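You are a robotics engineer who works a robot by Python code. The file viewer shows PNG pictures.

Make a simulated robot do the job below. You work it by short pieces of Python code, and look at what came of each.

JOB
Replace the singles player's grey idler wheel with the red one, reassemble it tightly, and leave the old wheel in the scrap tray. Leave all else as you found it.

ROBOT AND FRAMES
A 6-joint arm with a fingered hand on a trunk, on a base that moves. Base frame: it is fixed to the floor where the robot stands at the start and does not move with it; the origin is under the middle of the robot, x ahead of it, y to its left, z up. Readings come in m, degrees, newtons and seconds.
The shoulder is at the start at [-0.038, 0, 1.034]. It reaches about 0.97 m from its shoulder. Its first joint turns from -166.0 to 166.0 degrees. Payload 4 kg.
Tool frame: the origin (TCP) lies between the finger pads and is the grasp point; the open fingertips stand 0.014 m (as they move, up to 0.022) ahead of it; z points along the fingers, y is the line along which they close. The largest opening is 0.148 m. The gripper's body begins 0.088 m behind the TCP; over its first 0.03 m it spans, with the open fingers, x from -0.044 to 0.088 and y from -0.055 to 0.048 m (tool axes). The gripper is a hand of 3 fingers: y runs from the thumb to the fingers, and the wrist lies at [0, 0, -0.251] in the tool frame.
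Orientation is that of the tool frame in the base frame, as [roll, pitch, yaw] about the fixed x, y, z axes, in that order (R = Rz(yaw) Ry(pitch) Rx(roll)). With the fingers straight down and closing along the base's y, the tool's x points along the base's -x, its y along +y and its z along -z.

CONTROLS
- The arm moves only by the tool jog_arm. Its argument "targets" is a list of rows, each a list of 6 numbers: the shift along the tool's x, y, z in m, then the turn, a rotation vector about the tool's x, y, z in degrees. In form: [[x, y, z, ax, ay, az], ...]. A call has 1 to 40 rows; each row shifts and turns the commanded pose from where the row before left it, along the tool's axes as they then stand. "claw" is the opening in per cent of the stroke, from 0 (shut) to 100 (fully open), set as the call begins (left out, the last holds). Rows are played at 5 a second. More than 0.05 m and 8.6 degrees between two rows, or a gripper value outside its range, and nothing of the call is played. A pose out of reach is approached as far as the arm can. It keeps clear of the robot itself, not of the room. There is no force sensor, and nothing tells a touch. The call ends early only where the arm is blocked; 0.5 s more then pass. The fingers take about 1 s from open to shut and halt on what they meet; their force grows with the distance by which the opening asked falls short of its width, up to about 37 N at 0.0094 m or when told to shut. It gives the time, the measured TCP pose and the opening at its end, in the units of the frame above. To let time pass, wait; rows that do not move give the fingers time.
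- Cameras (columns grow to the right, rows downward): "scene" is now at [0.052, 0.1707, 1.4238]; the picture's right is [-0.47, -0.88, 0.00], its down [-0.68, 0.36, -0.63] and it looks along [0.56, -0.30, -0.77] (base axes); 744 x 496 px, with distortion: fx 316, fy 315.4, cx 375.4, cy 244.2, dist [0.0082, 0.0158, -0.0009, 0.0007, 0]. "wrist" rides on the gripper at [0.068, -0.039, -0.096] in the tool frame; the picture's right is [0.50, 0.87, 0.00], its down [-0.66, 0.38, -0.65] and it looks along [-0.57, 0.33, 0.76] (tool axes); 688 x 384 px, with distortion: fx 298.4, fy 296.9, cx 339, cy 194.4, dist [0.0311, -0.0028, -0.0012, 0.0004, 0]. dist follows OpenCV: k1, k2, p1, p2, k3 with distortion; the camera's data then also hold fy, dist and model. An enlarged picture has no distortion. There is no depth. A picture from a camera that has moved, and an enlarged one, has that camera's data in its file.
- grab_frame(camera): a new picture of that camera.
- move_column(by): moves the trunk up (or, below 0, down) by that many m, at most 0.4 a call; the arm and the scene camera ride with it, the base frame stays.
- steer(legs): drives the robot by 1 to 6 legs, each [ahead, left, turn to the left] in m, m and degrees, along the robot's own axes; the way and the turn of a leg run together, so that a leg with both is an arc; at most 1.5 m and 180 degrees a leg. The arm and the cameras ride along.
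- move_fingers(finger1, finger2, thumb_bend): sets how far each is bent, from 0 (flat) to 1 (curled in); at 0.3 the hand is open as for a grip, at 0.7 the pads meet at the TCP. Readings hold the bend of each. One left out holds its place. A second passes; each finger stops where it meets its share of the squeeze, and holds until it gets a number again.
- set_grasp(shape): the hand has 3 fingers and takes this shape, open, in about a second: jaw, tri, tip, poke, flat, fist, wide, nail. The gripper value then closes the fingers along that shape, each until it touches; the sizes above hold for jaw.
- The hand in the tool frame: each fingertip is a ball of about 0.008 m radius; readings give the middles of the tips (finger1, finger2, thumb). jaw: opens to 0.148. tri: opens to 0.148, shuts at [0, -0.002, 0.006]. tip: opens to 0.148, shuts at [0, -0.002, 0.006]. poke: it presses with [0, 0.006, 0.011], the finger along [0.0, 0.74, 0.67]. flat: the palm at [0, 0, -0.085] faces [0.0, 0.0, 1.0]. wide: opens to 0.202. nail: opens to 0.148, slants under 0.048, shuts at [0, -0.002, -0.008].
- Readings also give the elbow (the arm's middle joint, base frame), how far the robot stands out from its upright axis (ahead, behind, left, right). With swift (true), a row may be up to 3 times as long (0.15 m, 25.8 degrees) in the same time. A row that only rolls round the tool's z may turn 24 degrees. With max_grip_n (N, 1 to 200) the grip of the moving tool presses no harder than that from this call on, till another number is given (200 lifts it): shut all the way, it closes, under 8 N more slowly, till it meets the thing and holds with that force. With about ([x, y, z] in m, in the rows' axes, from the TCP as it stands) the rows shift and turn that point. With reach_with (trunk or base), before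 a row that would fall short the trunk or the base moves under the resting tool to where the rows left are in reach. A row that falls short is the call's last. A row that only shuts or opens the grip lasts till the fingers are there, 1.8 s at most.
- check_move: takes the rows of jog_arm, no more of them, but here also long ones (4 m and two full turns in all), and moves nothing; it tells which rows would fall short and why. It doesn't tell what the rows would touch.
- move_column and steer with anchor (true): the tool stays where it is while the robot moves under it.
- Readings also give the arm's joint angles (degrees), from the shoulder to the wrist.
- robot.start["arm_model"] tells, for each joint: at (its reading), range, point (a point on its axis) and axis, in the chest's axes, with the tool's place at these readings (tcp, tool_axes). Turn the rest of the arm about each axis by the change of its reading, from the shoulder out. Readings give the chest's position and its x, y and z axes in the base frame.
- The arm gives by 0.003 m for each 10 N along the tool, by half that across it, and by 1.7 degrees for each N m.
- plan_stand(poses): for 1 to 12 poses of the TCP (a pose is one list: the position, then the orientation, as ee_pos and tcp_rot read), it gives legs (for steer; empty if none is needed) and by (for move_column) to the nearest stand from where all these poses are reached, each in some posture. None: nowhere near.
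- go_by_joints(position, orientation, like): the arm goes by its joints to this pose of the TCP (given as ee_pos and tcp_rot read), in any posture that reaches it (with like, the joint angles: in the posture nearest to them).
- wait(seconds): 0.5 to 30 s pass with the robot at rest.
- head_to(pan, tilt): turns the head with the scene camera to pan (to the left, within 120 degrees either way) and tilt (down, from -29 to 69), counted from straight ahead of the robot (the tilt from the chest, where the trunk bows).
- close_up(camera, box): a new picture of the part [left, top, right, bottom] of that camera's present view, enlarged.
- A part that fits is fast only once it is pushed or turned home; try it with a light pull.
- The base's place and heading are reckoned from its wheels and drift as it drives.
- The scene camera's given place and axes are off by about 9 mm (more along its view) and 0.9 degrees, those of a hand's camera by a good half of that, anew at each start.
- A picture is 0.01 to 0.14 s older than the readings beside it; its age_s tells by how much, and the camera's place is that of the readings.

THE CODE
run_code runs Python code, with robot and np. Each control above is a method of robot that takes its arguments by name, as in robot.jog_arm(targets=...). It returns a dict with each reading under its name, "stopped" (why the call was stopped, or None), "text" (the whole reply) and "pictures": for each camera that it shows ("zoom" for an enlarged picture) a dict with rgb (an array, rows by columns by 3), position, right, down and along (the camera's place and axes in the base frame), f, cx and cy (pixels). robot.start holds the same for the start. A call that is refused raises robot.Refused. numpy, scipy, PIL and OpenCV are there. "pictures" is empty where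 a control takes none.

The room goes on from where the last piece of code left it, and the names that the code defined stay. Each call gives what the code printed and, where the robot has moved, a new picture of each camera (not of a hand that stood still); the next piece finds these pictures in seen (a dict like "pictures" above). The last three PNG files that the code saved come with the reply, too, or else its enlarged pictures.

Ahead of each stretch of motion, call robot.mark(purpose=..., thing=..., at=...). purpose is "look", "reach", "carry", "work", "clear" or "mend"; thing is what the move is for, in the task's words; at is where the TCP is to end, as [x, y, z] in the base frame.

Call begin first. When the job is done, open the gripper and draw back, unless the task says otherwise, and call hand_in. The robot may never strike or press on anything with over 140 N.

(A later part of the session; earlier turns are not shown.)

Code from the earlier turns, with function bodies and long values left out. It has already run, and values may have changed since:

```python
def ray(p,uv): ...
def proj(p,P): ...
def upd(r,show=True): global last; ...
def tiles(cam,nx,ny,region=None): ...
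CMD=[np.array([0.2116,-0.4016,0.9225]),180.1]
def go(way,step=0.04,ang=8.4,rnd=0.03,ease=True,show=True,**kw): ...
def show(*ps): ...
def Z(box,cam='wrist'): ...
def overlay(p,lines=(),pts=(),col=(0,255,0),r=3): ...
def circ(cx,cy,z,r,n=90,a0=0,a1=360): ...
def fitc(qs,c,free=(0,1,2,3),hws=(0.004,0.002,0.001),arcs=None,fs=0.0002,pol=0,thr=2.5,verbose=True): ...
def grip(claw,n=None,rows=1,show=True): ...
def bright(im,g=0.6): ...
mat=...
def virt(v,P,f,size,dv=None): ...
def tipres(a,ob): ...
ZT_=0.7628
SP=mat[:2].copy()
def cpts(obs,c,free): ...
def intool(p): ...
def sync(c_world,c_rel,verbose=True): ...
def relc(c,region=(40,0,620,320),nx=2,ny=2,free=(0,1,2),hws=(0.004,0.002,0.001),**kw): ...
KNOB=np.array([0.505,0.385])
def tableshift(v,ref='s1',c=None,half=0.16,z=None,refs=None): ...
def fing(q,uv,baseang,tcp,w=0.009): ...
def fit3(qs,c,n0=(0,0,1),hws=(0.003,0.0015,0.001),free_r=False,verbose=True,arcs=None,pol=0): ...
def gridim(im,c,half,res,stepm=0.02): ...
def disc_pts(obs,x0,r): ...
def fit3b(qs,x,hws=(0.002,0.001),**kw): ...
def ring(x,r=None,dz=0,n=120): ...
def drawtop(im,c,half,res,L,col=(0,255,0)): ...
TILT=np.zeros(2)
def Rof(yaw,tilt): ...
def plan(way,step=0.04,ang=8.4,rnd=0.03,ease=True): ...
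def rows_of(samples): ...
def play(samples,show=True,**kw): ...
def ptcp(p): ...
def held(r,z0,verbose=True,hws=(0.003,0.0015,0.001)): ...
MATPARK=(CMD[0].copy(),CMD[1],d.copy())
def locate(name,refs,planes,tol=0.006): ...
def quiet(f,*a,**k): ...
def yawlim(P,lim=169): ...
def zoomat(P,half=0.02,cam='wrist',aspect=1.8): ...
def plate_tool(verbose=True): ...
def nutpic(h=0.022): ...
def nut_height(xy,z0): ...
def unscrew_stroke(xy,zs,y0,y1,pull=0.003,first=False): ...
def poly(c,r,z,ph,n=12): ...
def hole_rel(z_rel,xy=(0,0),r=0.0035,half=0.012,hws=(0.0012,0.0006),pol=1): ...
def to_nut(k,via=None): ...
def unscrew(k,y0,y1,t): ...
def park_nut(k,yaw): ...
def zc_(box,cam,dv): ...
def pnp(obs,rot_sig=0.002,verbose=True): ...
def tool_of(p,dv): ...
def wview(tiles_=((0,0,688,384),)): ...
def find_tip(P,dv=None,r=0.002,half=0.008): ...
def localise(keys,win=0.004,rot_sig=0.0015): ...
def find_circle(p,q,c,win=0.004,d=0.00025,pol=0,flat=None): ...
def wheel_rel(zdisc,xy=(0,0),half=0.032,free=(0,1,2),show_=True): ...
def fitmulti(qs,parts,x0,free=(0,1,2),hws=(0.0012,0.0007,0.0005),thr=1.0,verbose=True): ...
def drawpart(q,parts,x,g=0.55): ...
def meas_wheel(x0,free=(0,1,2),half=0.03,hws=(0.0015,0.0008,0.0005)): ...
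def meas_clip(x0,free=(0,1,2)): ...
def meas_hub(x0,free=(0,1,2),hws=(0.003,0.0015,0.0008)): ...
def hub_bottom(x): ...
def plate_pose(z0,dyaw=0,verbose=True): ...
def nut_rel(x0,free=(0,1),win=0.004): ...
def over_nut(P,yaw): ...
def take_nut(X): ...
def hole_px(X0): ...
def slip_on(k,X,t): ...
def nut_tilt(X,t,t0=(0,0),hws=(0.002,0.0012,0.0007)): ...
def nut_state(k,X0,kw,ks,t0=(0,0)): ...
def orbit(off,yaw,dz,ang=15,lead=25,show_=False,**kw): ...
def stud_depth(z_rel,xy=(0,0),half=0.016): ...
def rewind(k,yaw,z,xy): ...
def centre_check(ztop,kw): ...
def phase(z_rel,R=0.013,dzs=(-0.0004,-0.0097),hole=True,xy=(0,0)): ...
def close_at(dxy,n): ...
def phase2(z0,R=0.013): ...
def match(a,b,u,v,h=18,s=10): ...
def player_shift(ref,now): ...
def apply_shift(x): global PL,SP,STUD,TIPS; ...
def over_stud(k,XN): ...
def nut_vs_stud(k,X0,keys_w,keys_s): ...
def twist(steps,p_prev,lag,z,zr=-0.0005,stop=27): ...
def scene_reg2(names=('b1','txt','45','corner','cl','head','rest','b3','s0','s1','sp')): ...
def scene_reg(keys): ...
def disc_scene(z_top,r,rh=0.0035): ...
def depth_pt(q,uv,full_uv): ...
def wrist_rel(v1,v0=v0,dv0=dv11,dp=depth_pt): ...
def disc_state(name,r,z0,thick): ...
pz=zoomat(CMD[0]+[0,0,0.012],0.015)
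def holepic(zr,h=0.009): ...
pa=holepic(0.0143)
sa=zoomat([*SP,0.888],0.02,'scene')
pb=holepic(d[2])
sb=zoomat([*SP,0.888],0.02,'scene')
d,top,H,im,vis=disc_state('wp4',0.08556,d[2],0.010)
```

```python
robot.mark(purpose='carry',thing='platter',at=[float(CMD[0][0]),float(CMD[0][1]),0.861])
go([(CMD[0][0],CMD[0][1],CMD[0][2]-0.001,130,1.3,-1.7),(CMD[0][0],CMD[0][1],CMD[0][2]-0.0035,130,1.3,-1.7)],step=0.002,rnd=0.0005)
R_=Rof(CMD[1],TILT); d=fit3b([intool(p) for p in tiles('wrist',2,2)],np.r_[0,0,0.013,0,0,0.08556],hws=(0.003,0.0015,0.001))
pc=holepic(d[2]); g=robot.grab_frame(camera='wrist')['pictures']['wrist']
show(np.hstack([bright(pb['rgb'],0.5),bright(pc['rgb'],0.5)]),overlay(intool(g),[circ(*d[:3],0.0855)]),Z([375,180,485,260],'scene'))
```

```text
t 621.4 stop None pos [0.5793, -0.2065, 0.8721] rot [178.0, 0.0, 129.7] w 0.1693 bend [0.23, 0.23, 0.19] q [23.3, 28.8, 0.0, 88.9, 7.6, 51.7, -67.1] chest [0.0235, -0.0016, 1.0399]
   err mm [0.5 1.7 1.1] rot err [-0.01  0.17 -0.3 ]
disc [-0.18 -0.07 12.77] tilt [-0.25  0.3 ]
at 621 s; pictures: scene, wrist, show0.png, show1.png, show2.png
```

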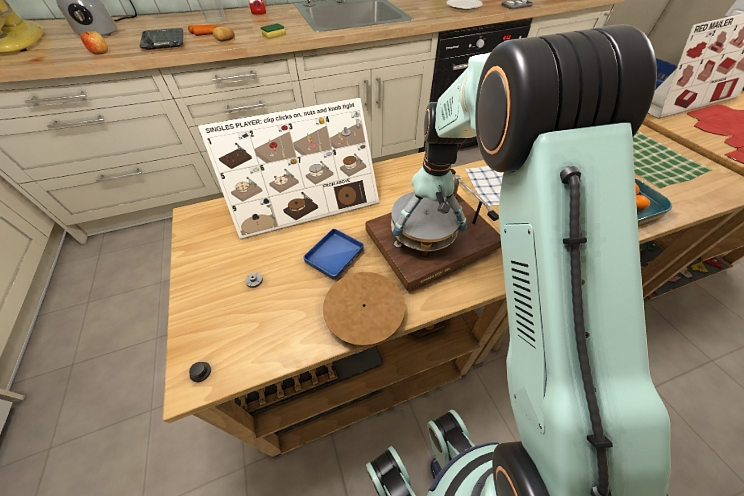

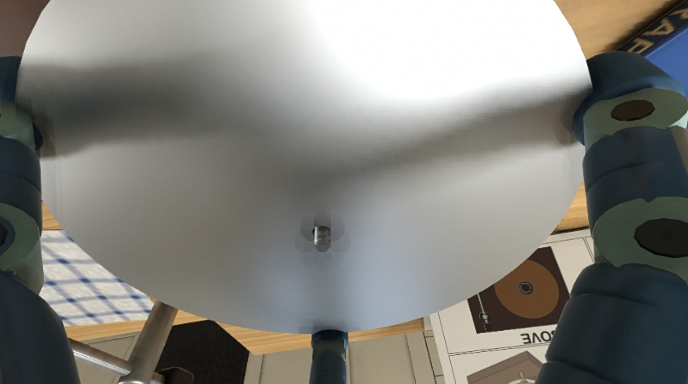

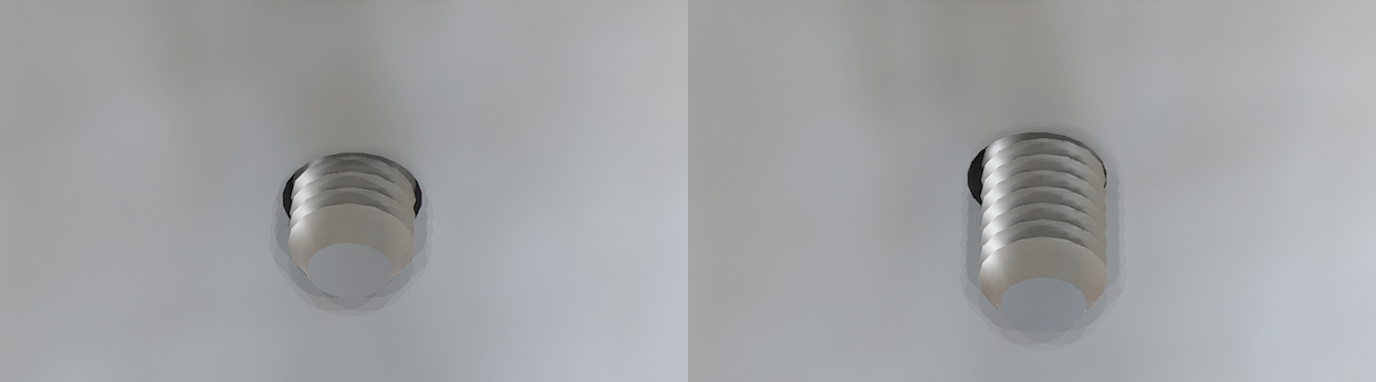

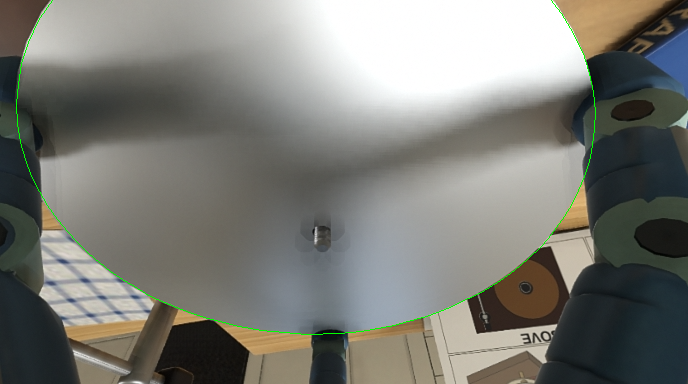

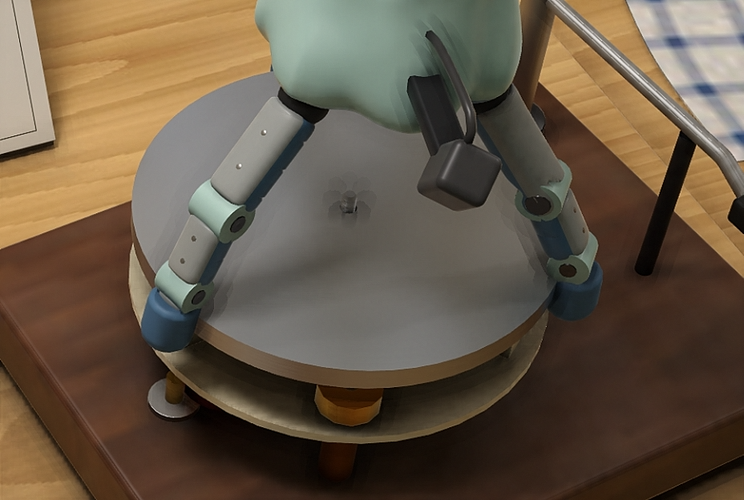

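```python
r=go([(CMD[0][0]+0.0001,CMD[0][1]+0.0003,CMD[0][2]-0.005,130,1.4,-1.8)],step=0.0025)
if r['ee_pos'][2]-CMD[0][2]<0.0025:
    r=go([(CMD[0][0],CMD[0][1],CMD[0][2]-0.0052,130,1.4,-1.8)],step=0.0025)
d=fit3b([intool(p) for p in tiles('wrist',2,2)],np.r_[0,0,0.013,0,0,0.08556],hws=(0.003,0.0015,0.001))
pt=zoomat(np.r_[SP,0.8928],0.012); uv,imt,_=find_circle(pt,intool(pt),np.r_[d[0],d[1],d[2]+0.0176,0.002],0.004)
o,dr=ray(intool(pt),uv); s_=((d[:2]-o[:2])@dr[:2])/(dr[:2]@dr[:2]); print('tip above platter top',(o[2]+s_*dr[2]-d[2])*1000,'(17.6 when seated)')
show(np.hstack([bright(holepic(d[2]+0.006)['rgb'],0.5)[:220,200:500],imt]),Z([375,180,485,260],'scene'))
```

```text
t 622.7 stop None pos [0.5797, -0.2065, 0.8669] rot [178.0, 0.0, 129.6] w 0.1693 bend [0.23, 0.23, 0.19] q [23.2, 29.3, 0.0, 89.0, 7.7, 51.2, -67.1] chest [0.0234, -0.0016, 1.0399]
   err mm [0.8 1.4 0.9] rot err [-0.11  0.27 -0.4 ]
t 624.0 stop None pos [0.5795, -0.2066, 0.8613] rot [178.0, 0.2, 129.6] w 0.169 bend [0.23, 0.23, 0.19] q [23.2, 29.7, 0.0, 89.3, 7.7, 50.5, -67.2] chest [0.0233, -0.0016, 1.0399]
   err mm [0.6 1.3 0.5] rot err [-0.27  0.14 -0.4 ]
disc [-0.16 -0.1  12.21] tilt [-0.45  0.27]
tip above platter top 17.539951481800973 (17.6 when seated)
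at 624 s; pictures: scene, wrist, show0.png, show1.png
```

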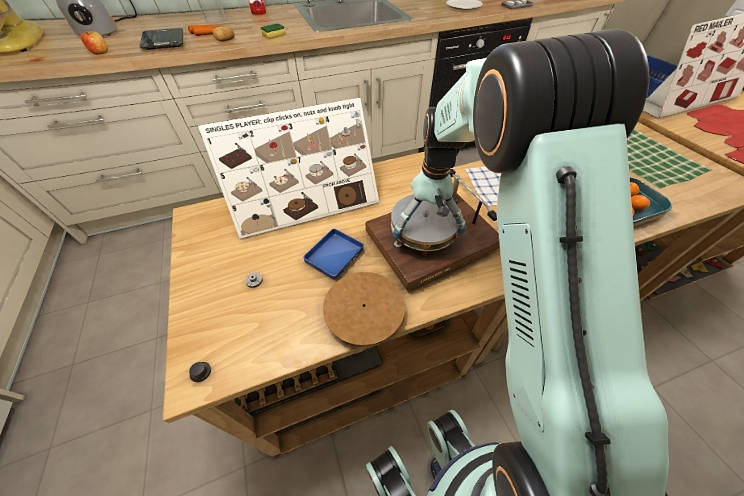

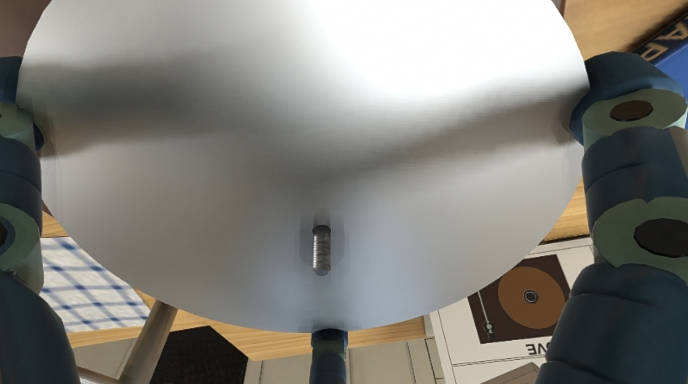

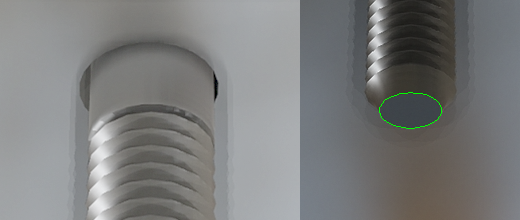

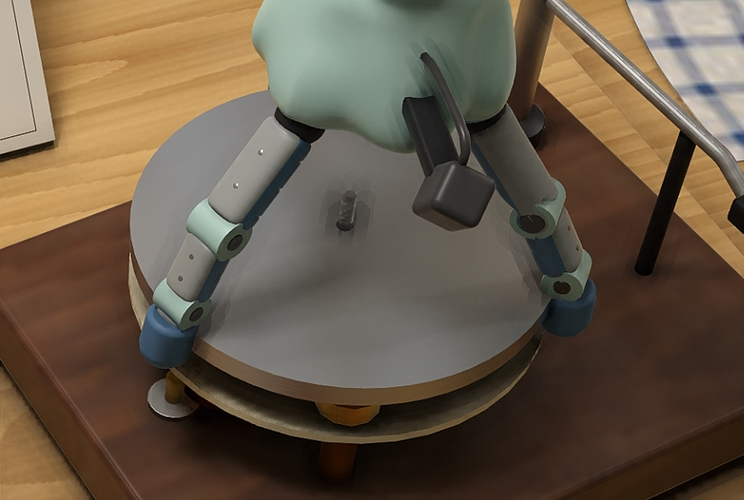

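```python
robot.mark(purpose='clear',thing='platter',at=[float(CMD[0][0]),float(CMD[0][1]),0.915])
grip(100,show=False)
d=fit3b([intool(p) for p in tiles('wrist',2,2)],np.r_[0,0,0.0125,0,0,0.08556],hws=(0.003,0.0015,0.001)); pr=holepic(d[2]+0.006)
print(MATPARK,mat)
robot.mark(purpose='reach',thing='mat',at=[0.470,0.0225,0.7695])
go([(CMD[0][0],CMD[0][1],0.92,130,0,0),(0.470,0.0222,0.915,121,0,0),(0.470,0.0222,0.805,120,0,0)],step=0.04,rnd=0.03)
MP=np.r_[0.470,0.0227,0.788,0.0933]
c=relc(MP,region=(0,0,688,384)); print('expected',(MP[:3]-CMD[0])*1000)
dm=held(0.0933,c[2])
g=robot.grab_frame(camera='wrist')['pictures']['wrist']
show(overlay(intool(g),[circ(*c)]),bright(pr['rgb'],0.5),Z([305,240,425,360],'scene'))
```

```text
disc [-0.24 -0.12 12.02] tilt [ 0.03 -0.02]
(array([0.471 , 0.023 , 0.7695]), 120.0, array([-0.0007, -0.0003,  0.0191, -0.0009,  0.0005,  0.0933])) [ 0.5795 -0.2069  0.8792  0.0933]
t 628.2 stop None pos [0.4716, 0.025, 0.8046] rot [-179.8, -0.2, 120.0] w 0.2018 bend [0.04, 0.04, 0.0] q [-3.3, 19.4, 0.0, 121.2, -1.2, 29.1, -25.6] chest [0.0231, -0.0016, 1.0399]
   err mm [ 1.6  2.8 -0.4] rot err [0.07 0.27 0.  ]
circle [ -0.11  -1.28 -17.12  93.3 ] n 133 med 0.03 inl 1.0
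expected [  0.    0.5 -17. ]
disc [ -0.1   -1.27 -17.12] tilt [-0.01  0.01]
   in tool [-1.05 -0.72 17.12]
at 628 s; pictures: scene, wrist, show0.png, show1.png, show2.png
```

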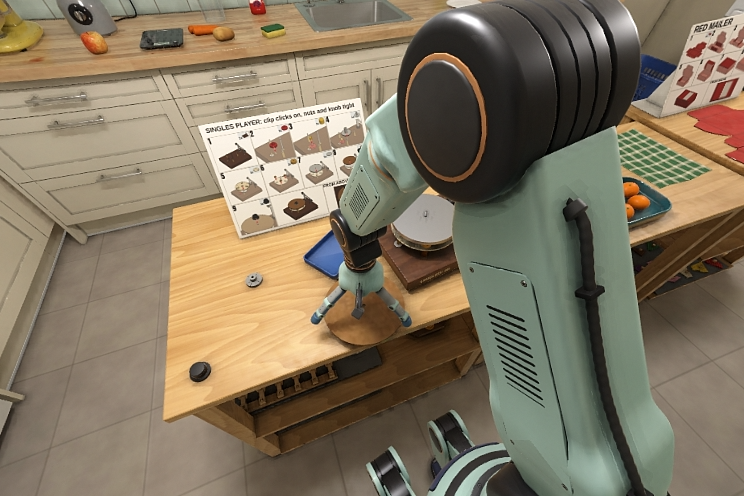

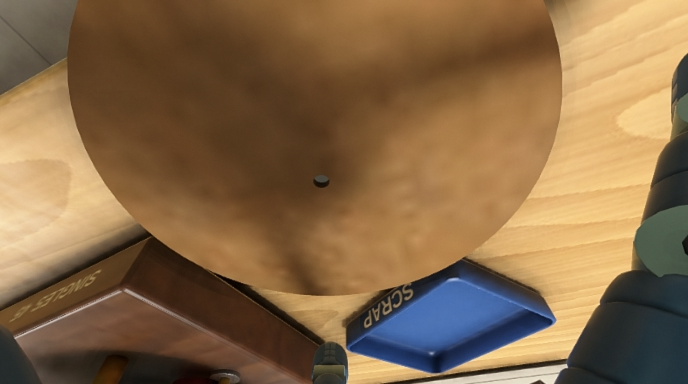

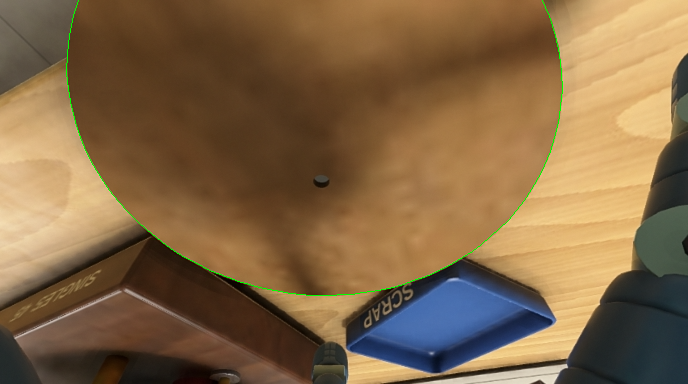

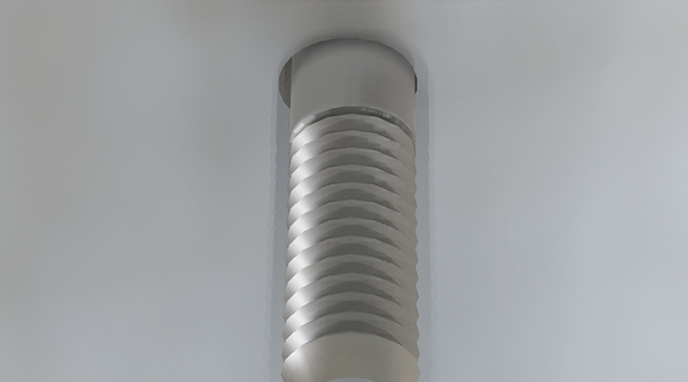

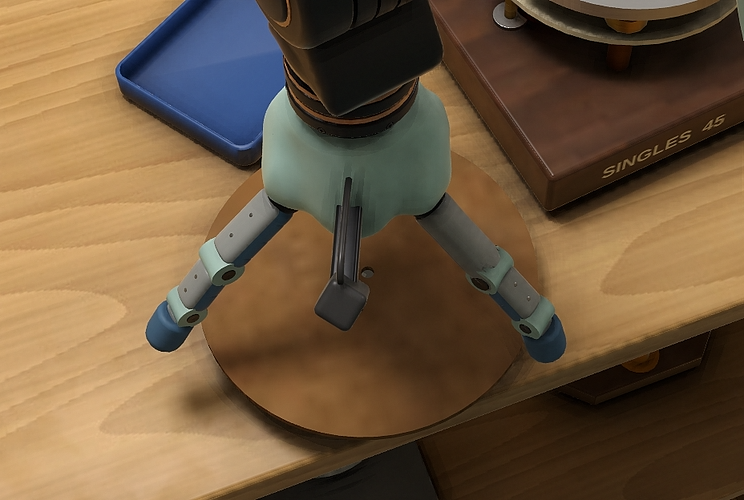

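```python
tg=CMD[0]+dm[:3]-[0,0,0.0187]+[0,0.0003,0]
go([(tg[0],tg[1],tg[2]+0.018,120),(*tg,120)],step=0.012,rnd=0.005)
d0=held(0.0933,0.0187)
if abs(d0[2]-0.0187)<0.0017:
    r=grip(0,4); d1=held(0.0933,0.0187)
    robot.mark(purpose='carry',thing='mat',at=[float(SP[0]),float(SP[1]),0.8605])
    go([(CMD[0][0],CMD[0][1],CMD[0][2]+0.012,120)],step=0.005)
    d2=held(0.0933,0.0185)
g=robot.grab_frame(camera='wrist')['pictures']['wrist']
show(overlay(intool(g),[circ(*d2[:3],0.0933)]),Z([305,260,425,360],'scene'))
```

```text
t 629.6 stop None pos [0.4725, 0.0235, 0.7706] rot [-179.8, -0.1, 120.0] w 0.2018 bend [0.04, 0.04, 0.0] q [-3.2, 24.1, 0.0, 121.3, -1.3, 24.3, -25.6] chest [0.0231, -0.0015, 1.0399]
   err mm [2.6 2.3 1.4] rot err [-0.01  0.22  0.  ]
disc [-0.15 -0.68 17.34] tilt [-0.07  0.09]
   in tool [ -0.51  -0.47 -17.34]
t 631.1 stop None pos [0.4706, 0.0237, 0.771] rot [-179.9, -0.2, 119.6] w 0.1868 bend [0.15, 0.14, 0.09] q [-3.2, 24.0, 0.0, 121.4, -1.3, 24.2, -25.2] chest [0.0231, -0.0015, 1.0399]
   tips [[0.0865, 0.0497, -0.0064], [-0.0875, 0.0508, -0.0055], [-0.0001, -0.0998, -0.0071]] err mm [0.7 2.5 1.8]
disc [-0.63 -0.94 17.19] tilt [-0.06 -0.05]
   in tool [ -0.5   -1.02 -17.19]
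t 632.4 stop None pos [0.4717, 0.0236, 0.782] rot [-179.9, -0.1, 119.7] w 0.1863 bend [0.16, 0.14, 0.09] q [-3.1, 22.4, 0.0, 121.3, -1.2, 25.8, -25.4] chest [0.0231, -0.0015, 1.0399]
   err mm [1.8 2.4 0.8] rot err [ 0.04  0.14 -0.3 ]
disc [-0.62 -1.15 16.51] tilt [-0.16  0.21]
   in tool [ -0.69  -1.11 -16.51]
at 632 s; pictures: scene, wrist, show0.png, show1.png
```

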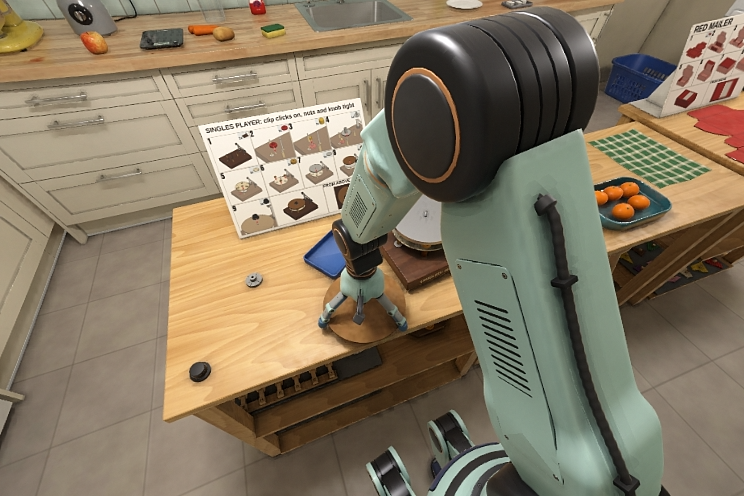

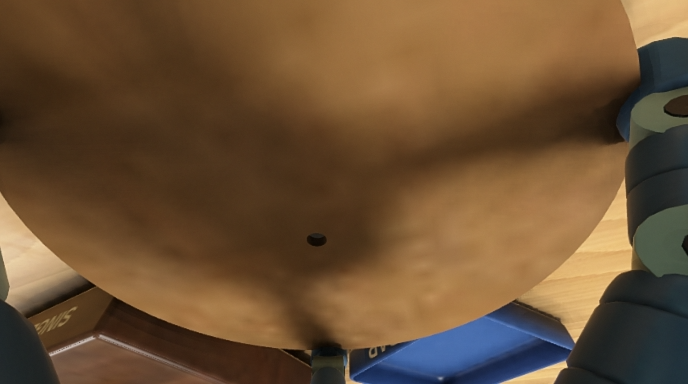

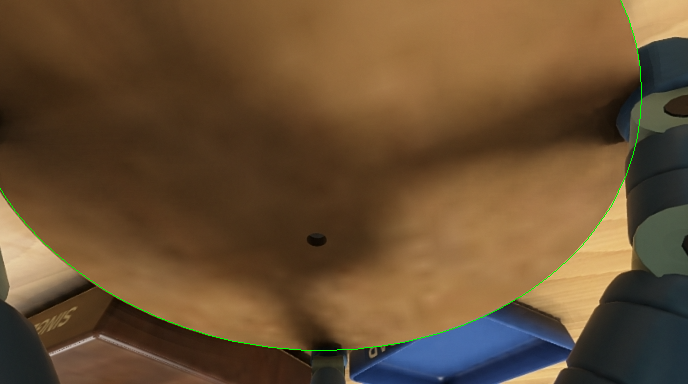

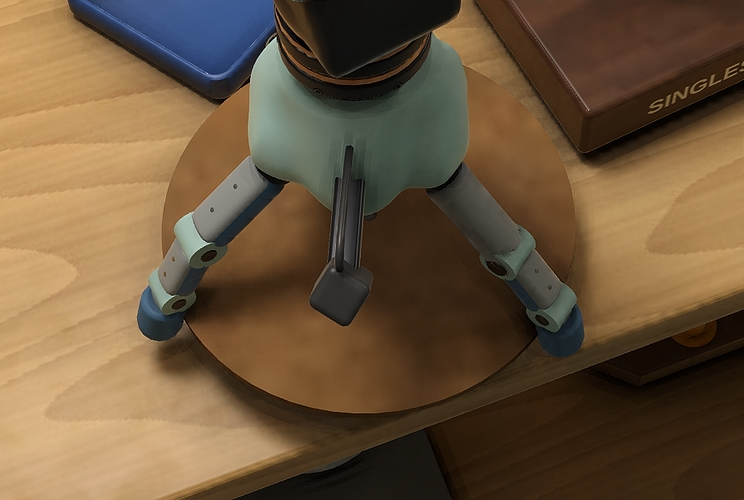

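```python
go([(CMD[0][0],CMD[0][1],0.83,120)],step=0.02)
d3=held(0.0933,0.0165)
if d3[2]>0.0158:
    th=np.radians(10); off=np.array([[np.cos(th),-np.sin(th)],[np.sin(th),np.cos(th)]])@d3[:2]
    xy=SP-off-np.array([0.0,0.0019])
    go([(CMD[0][0]+0.003,CMD[0][1]-0.006,0.905,121),(xy[0],xy[1],0.905,130),(xy[0],xy[1],0.8865,130)],step=0.025,rnd=0.02)
    d,top,H,im,vis=disc_state('wm1',0.0933,0.016,0.004)
    show(im,vis,bright(holepic(d[2])['rgb'],0.6))
else: show(robot.grab_frame(camera='wrist')['pictures']['wrist'])
```

```text
t 633.7 stop None pos [0.4694, 0.0234, 0.83] rot [-180.0, -0.1, 119.7] w 0.1861 bend [0.16, 0.14, 0.09] q [-3.2, 16.0, 0.0, 120.9, -1.0, 32.6, -25.5] chest [0.023, -0.0015, 1.0399]
   err mm [-0.5  2.2  0. ] rot err [ 0.09  0.05 -0.3 ]
disc [-0.54 -1.18 16.5 ] tilt [-0.12  0.18]
   in tool [ -0.75  -1.06 -16.5 ]
t 637.4 stop None pos [0.579, -0.2053, 0.8876] rot [-179.9, -0.1, 129.6] w 0.1859 bend [0.16, 0.14, 0.09] q [22.5, 28.2, 0.0, 87.0, 4.8, 55.2, -64.4] chest [0.0231, -0.0015, 1.0399]
   err mm [-0.   1.9  1.1] rot err [ 0.01  0.14 -0.4 ]
in hand [-0.2  -1.07 16.21] tilt [-0.13  0.27] tool-cmd [-0.57  1.95  1.81] top z 904.5 bottom 900.5 | err wrist [-0.41  0.29] scene [-0.42 -0.74] rim [ 0.37 -1.09] 903.7
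at 637 s; pictures: scene, wrist, show0.png, show1.png, show2.png
```

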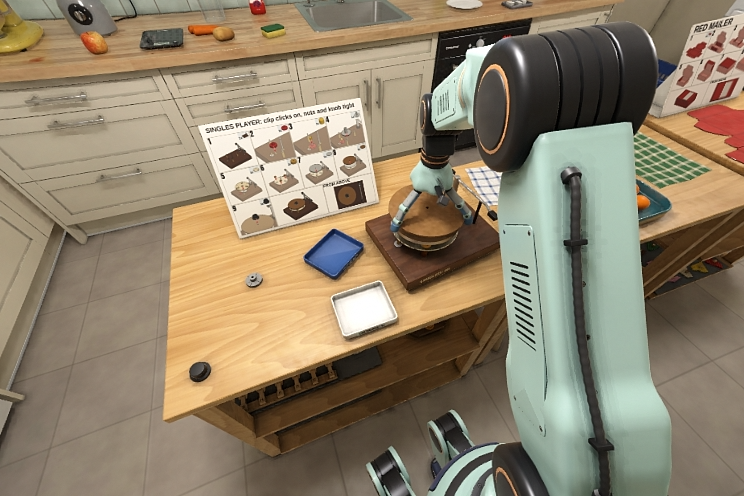

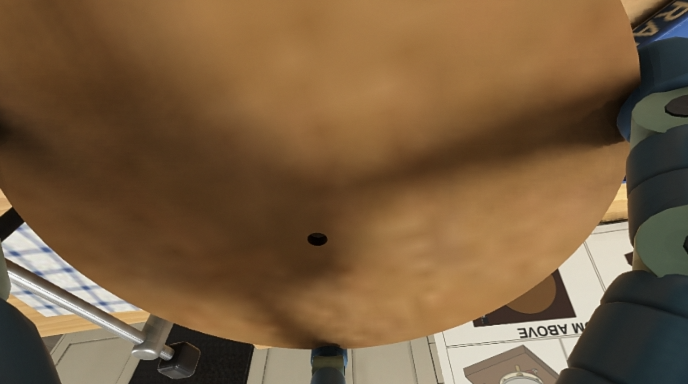

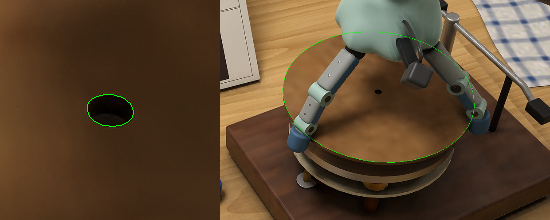

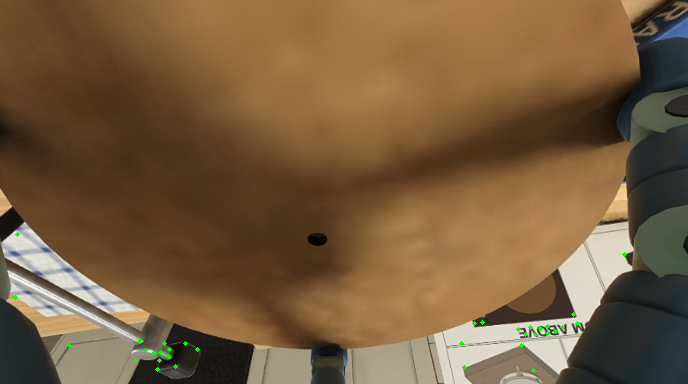

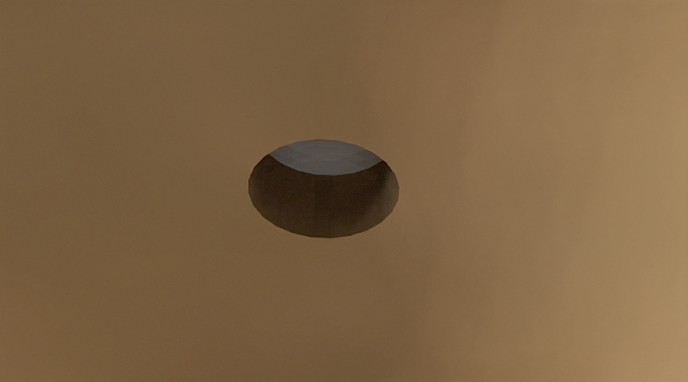

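```python
go([(CMD[0][0]+0.0004,CMD[0][1],CMD[0][2]-0.0063,130)],step=0.004)
d,top,H,im,vis=disc_state('wm2',0.0933,0.016,0.004)
show(im,bright(holepic(d[2])['rgb'],0.5),bright(zoomat(top,0.02,'scene')['rgb'],0.5))
```

```text
t 638.2 stop None pos [0.579, -0.205, 0.8798] rot [-179.9, -0.1, 129.6] w 0.1848 bend [0.16, 0.15, 0.1] q [22.4, 28.7, 0.0, 87.4, 4.9, 54.3, -64.4] chest [0.0231, -0.0015, 1.0399]
   err mm [-0.4  2.2 -0.4] rot err [ 0.01  0.14 -0.4 ]
in hand [-0.28 -0.93 16.36] tilt [-0.12 -0.05] tool-cmd [-1.15  1.25  0.8 ] top z 897.4 bottom 893.4 | err wrist [-0.71 -0.23] scene [-0.14 -1.12] rim [-1.16 -0.09] 898.7
at 638 s; pictures: scene, wrist, show0.png, show1.png, show2.png
```

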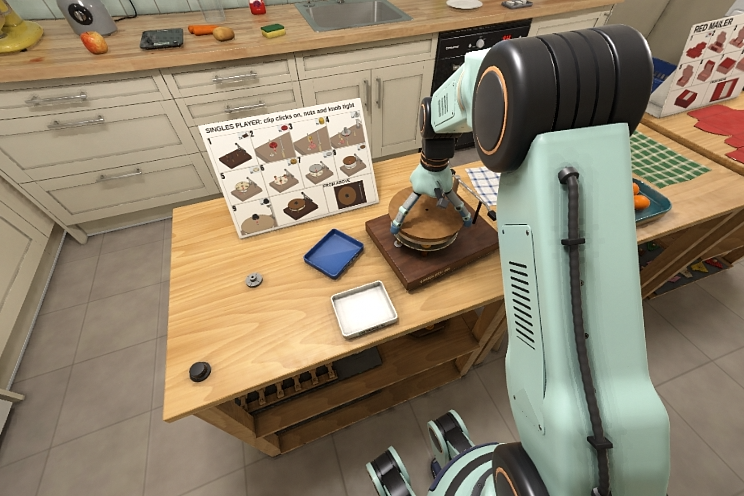

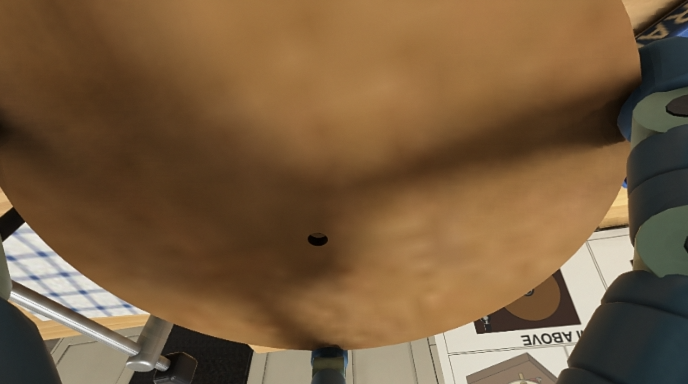

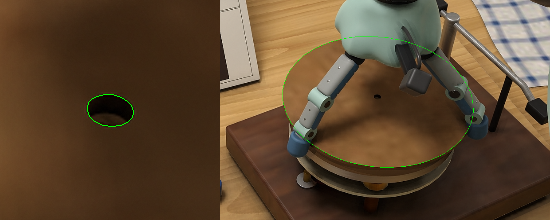

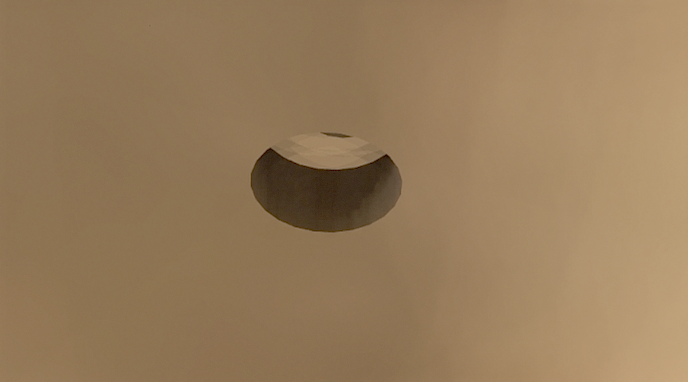

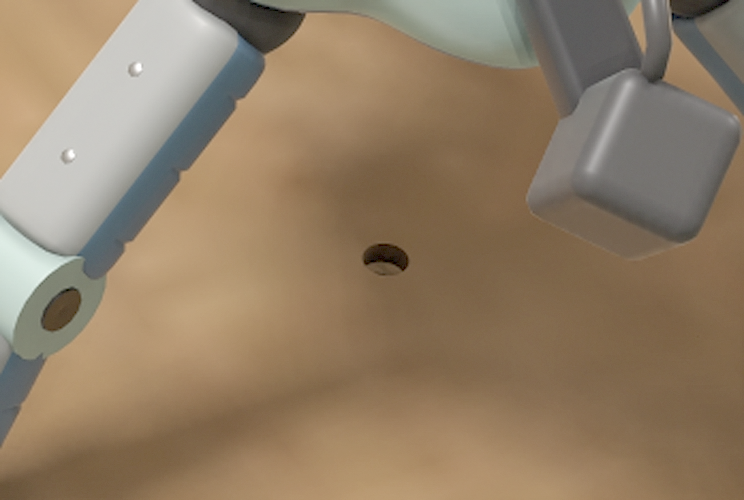

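```python
go([(CMD[0][0]+0.0005,CMD[0][1]+0.0005,CMD[0][2]-0.0005,130),(CMD[0][0]+0.0005,CMD[0][1]+0.0005,CMD[0][2]-0.0075,130)],step=0.003,rnd=0.0003)
d=held(0.0933,0.016)
show(bright(holepic(d[2])['rgb'],0.5),bright(zoomat(np.r_[SP,0.89],0.02,'scene')['rgb'],0.5))
```

```text
t 639.4 stop None pos [0.5804, -0.2051, 0.8741] rot [-179.9, -0.1, 129.6] w 0.1848 bend [0.16, 0.15, 0.1] q [22.3, 29.4, 0.0, 87.4, 4.9, 53.6, -64.4] chest [0.0231, -0.0015, 1.0399]
   err mm [0.5 1.6 1.4] rot err [ 0.01  0.14 -0.4 ]
disc [-0.34 -0.87 16.37] tilt [-0.19  0.  ]
   in tool [ -0.45  -0.82 -16.37]
at 639 s; pictures: scene, wrist, show0.png, show1.png
```

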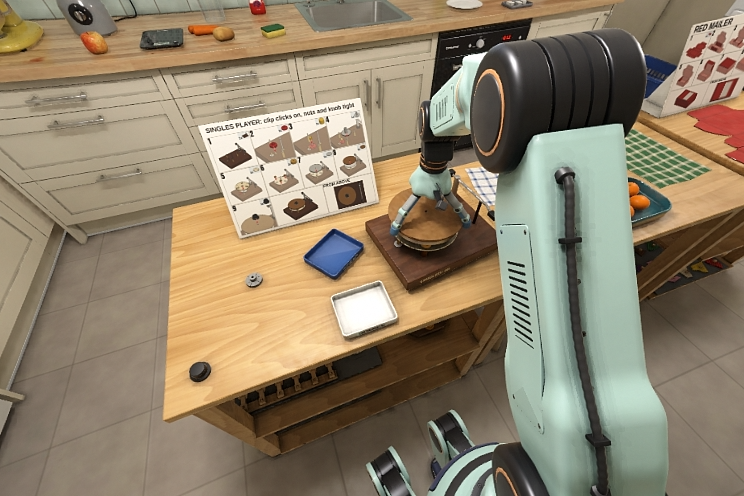

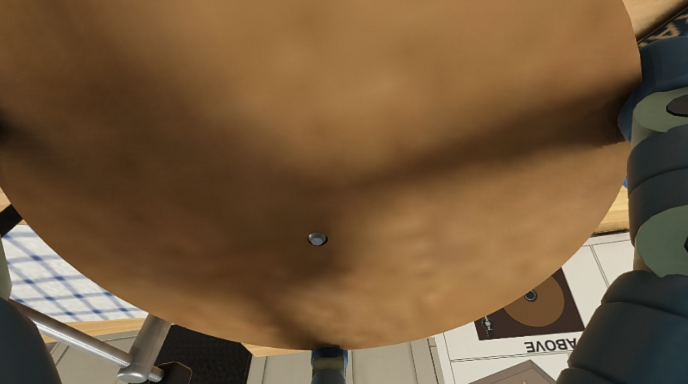

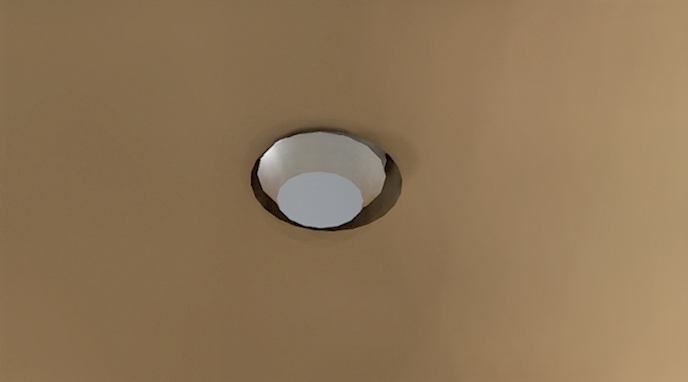

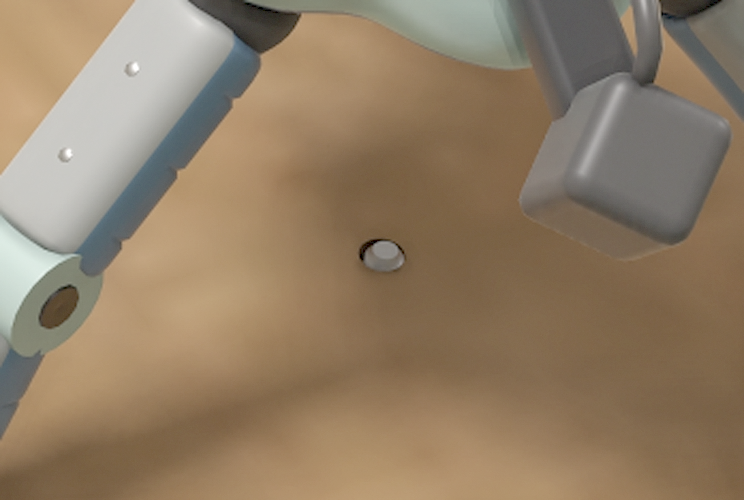

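```python
go([(CMD[0][0]-0.0004,CMD[0][1]-0.0001,CMD[0][2]-0.007,130)],step=0.003)
d=held(0.0933,0.016)
show(bright(holepic(d[2]+0.002)['rgb'],0.5),bright(zoomat(np.r_[SP,0.886],0.02,'scene')['rgb'],0.5))
```

```text
t 640.5 stop None pos [0.5793, -0.2044, 0.8663] rot [-179.9, -0.1, 129.6] w 0.1848 bend [0.16, 0.15, 0.1] q [22.3, 29.8, 0.0, 87.9, 4.9, 52.7, -64.4] chest [0.0231, -0.0015, 1.0399]
   err mm [-0.2  2.4  0.6] rot err [ 0.01  0.14 -0.4 ]
disc [-0.33 -0.86 16.29] tilt [-0.2  -0.08]
   in tool [ -0.45  -0.8  -16.29]
at 641 s; pictures: scene, wrist, show0.png, show1.png
```

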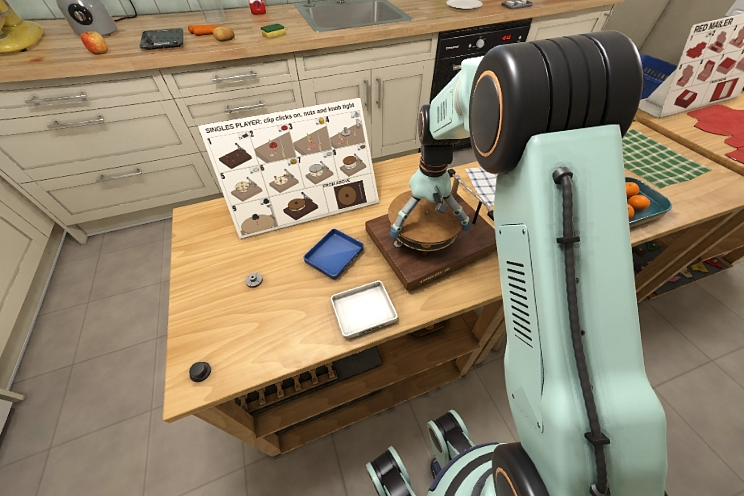

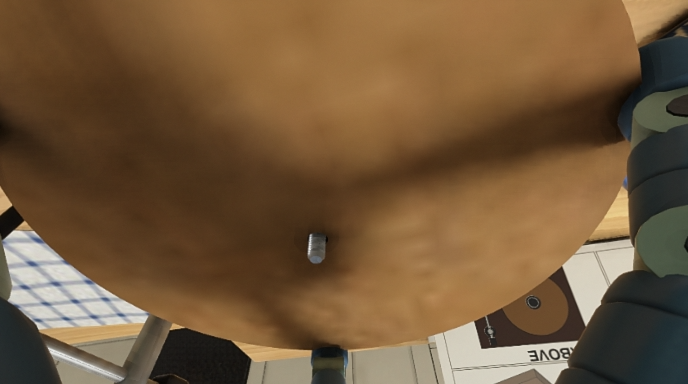

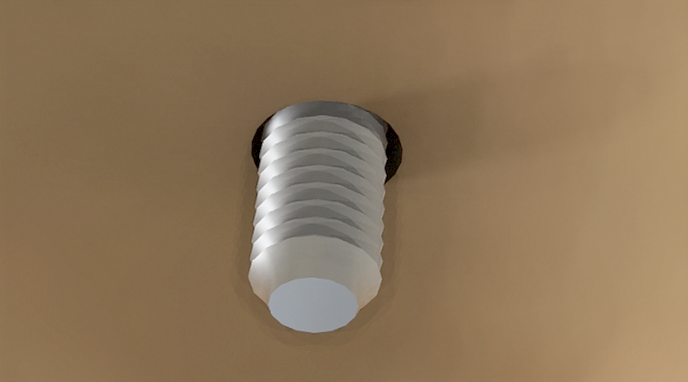

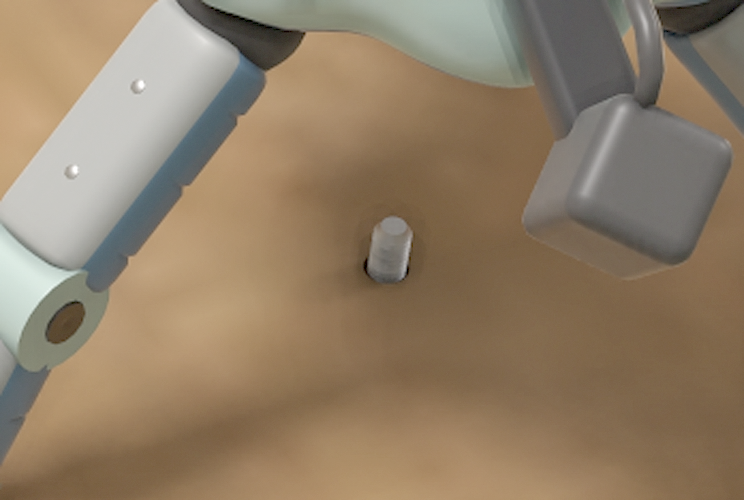

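```python
def tip_height(d,h0):
    pt=zoomat(CMD[0]+np.r_[d[0],d[1],d[2]+h0],0.012); uv,imt,_=find_circle(pt,intool(pt),np.r_[d[0],d[1],d[2]+h0,0.002],0.005)
    o,dr=ray(intool(pt),uv); s_=((d[:2]-o[:2])@dr[:2])/(dr[:2]@dr[:2]); return (o[2]+s_*dr[2]-d[2])*1000,imt
print('before',tip_height(d,0.0085)[0])
go([(CMD[0][0]-0.0004,CMD[0][1],CMD[0][2]-0.0005,130),(CMD[0][0]-0.0004,CMD[0][1],CMD[0][2]-0.0052,130)],step=0.002,rnd=0.0003)
d=held(0.0933,0.016); h,imt=tip_height(d,0.0136); print('tip above mat',h,'(13.6 when seated)')
show(bright(holepic(d[2]+0.004)['rgb'],0.5),Z([375,180,485,260],'scene'),imt)
```

```text
before 8.892061707077042
t 641.6 stop None pos [0.5788, -0.2053, 0.8618] rot [-179.9, -0.1, 129.6] w 0.1856 bend [0.16, 0.15, 0.09] q [22.2, 30.3, 0.0, 88.0, 5.0, 52.1, -64.4] chest [0.0231, -0.0015, 1.0399]
   err mm [-0.3  1.5  1.3] rot err [ 0.01  0.14 -0.4 ]
disc [-0.5  -1.02 16.41] tilt [-0.13  0.2 ]
   in tool [ -0.47  -1.04 -16.41]
tip above mat 13.905267139809327 (13.6 when seated)
at 642 s; pictures: scene, wrist, show0.png, show1.png, show2.png
```

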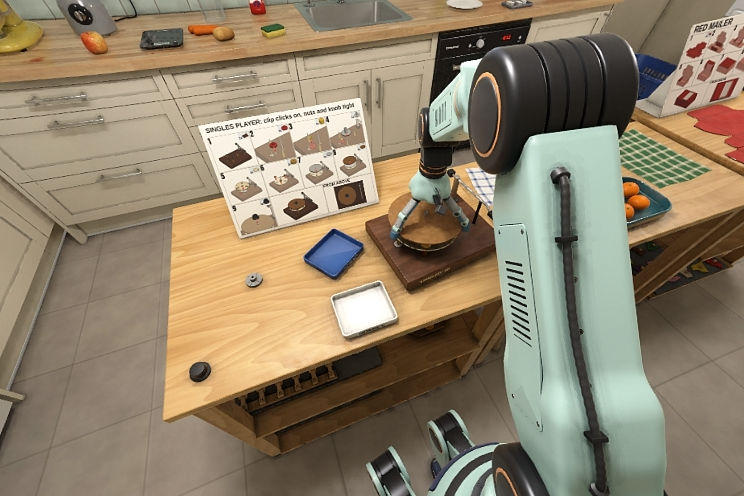

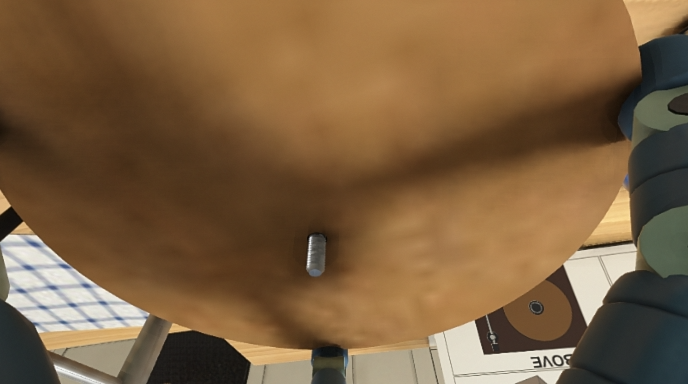

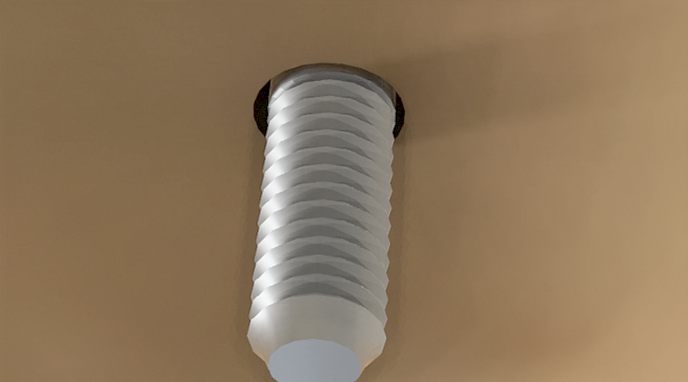

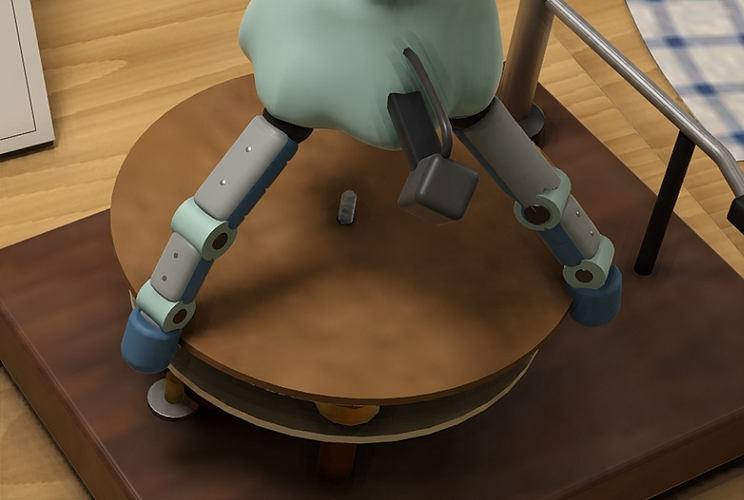

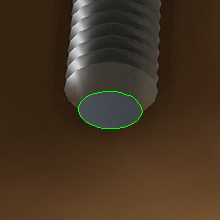

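```python
robot.mark(purpose='clear',thing='mat',at=[float(CMD[0][0]),float(CMD[0][1]),0.92])
grip(100,show=False)
d=held(0.0933,0.016); print('tip above mat',tip_height(d,0.0136)[0])
ky0,ky1=yawlim([*SP,0.902]); print(ky0,ky1,yawlim([0.503,0.3846,0.785]),KNOB)
robot.mark(purpose='reach',thing='knob',at=[0.503,0.3846,0.7845])
go([(CMD[0][0],CMD[0][1],0.925,130),(0.503,0.3836,0.90,ky1-8),(0.503,0.3836,0.815,ky1)],step=0.048,rnd=0.04)
upd(robot.set_grasp(shape='tri'))
show(zoomat([0.503,0.3846,0.775],0.03),Z([355,185,515,295],'scene'),zoomat([0.503,0.3846,0.775],0.04,'scene'))
```

```text
disc [-0.63 -1.28 17.4 ] tilt [-0.09  0.11]
   in tool [ -0.58  -1.31 -17.4 ]
tip above mat 14.24771632819957
-103.80728050066197 234.192719499338 (np.float64(-32.01491886226802), np.float64(305.985081137732)) [0.505 0.385]
t 646.5 stop None pos [0.5059, 0.3852, 0.8152] rot [179.8, 0.1, -126.1] w 0.2011 bend [0.05, 0.04, 0.0] q [-41.1, 39.9, 0.0, 81.6, -8.8, 50.7, -97.7] chest [0.0231, -0.0016, 1.0399]
   err mm [2.9 1.6 0.2] rot err [ 0.2   0.1  -0.29]
t 647.4 stop None pos [0.5059, 0.3852, 0.8154] rot [179.9, 0.0, -126.3] w 0.1471 bend [0.29, 0.29, 0.14] q [-41.1, 39.9, 0.0, 81.7, -8.8, 50.6, -97.6] chest [0.0231, -0.0015, 1.0399]
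at 647 s; pictures: scene, wrist, show0.png, show1.png, show2.png
```

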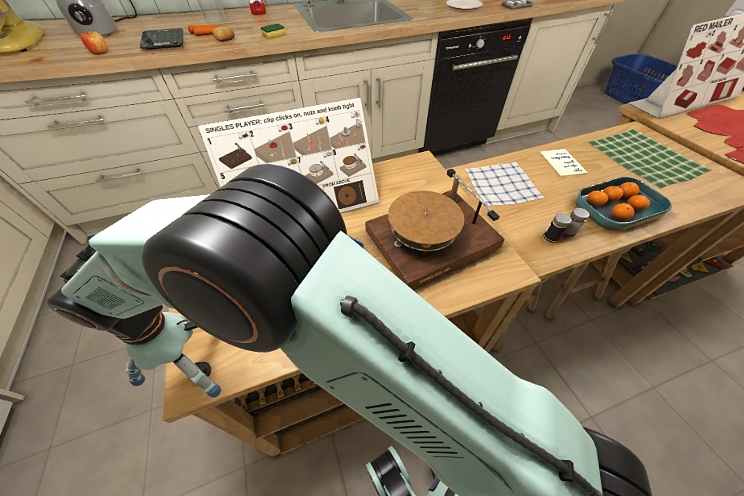

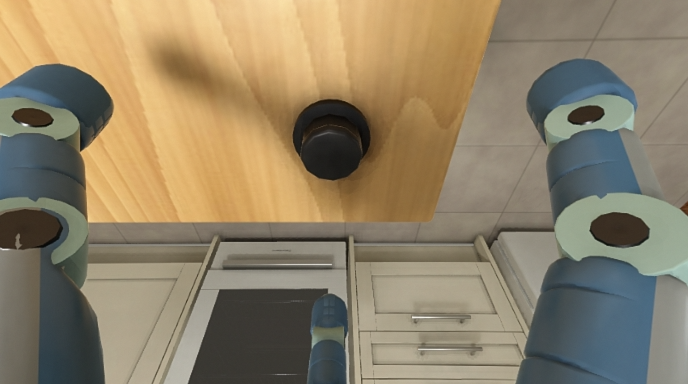

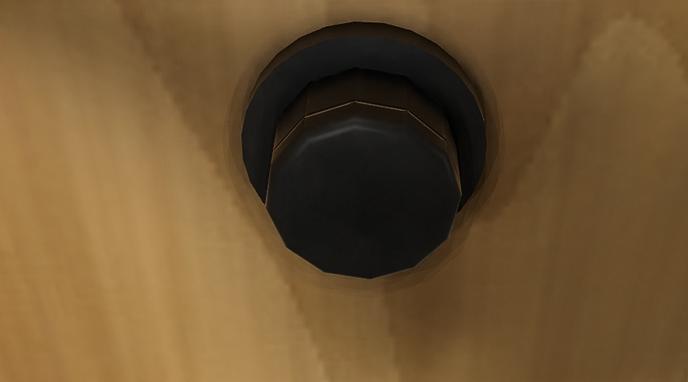

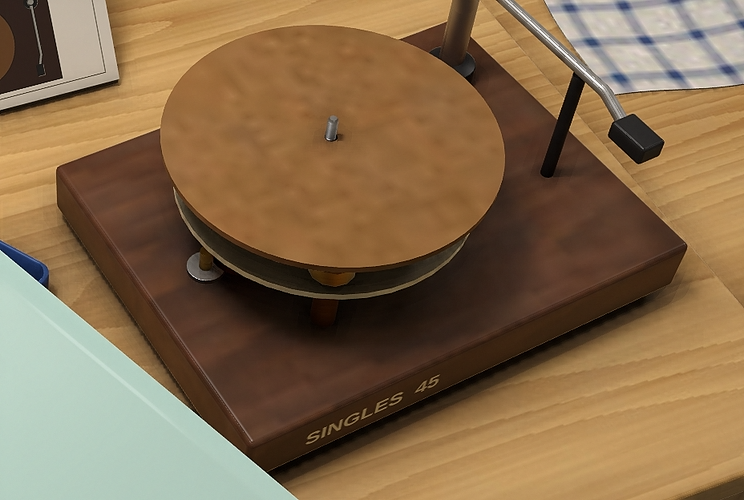

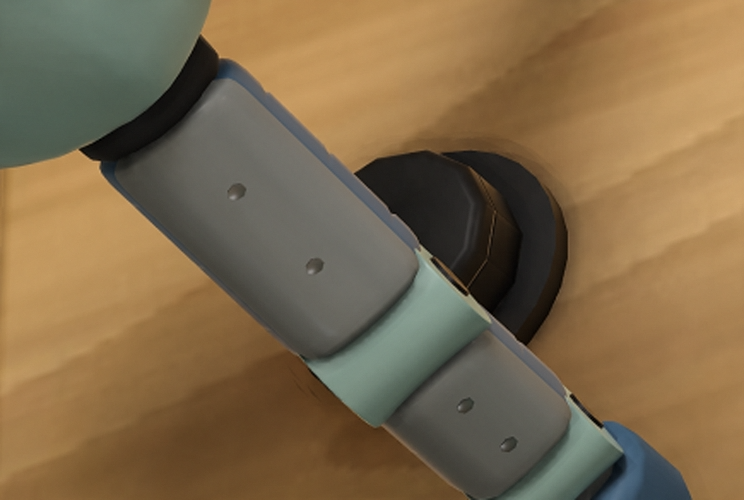

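```python
pk=zoomat([0.5015,0.3846,0.773],0.026); qk=intool(pk); zt=ZT_-0.8154
az=CMD[1]+30
def tracefit(q,x0,arcs,free,hws=(0.002,0.001,0.0005)):
    return fitc([q]*len(arcs),x0,free=free,hws=hws,arcs=arcs)
cb=tracefit(qk,np.r_[-0.002,0,zt,0.02],[(az-60,az+60)],(0,1))
show(bright(pk['rgb'],0.5),overlay(qk,[circ(*cb)]))
```

```text
circle [ -3.15  -0.98 -52.6   20.  ] n 152 med 0.042 inl 0.99
at 647 s; pictures: show0.png, show1.png
```

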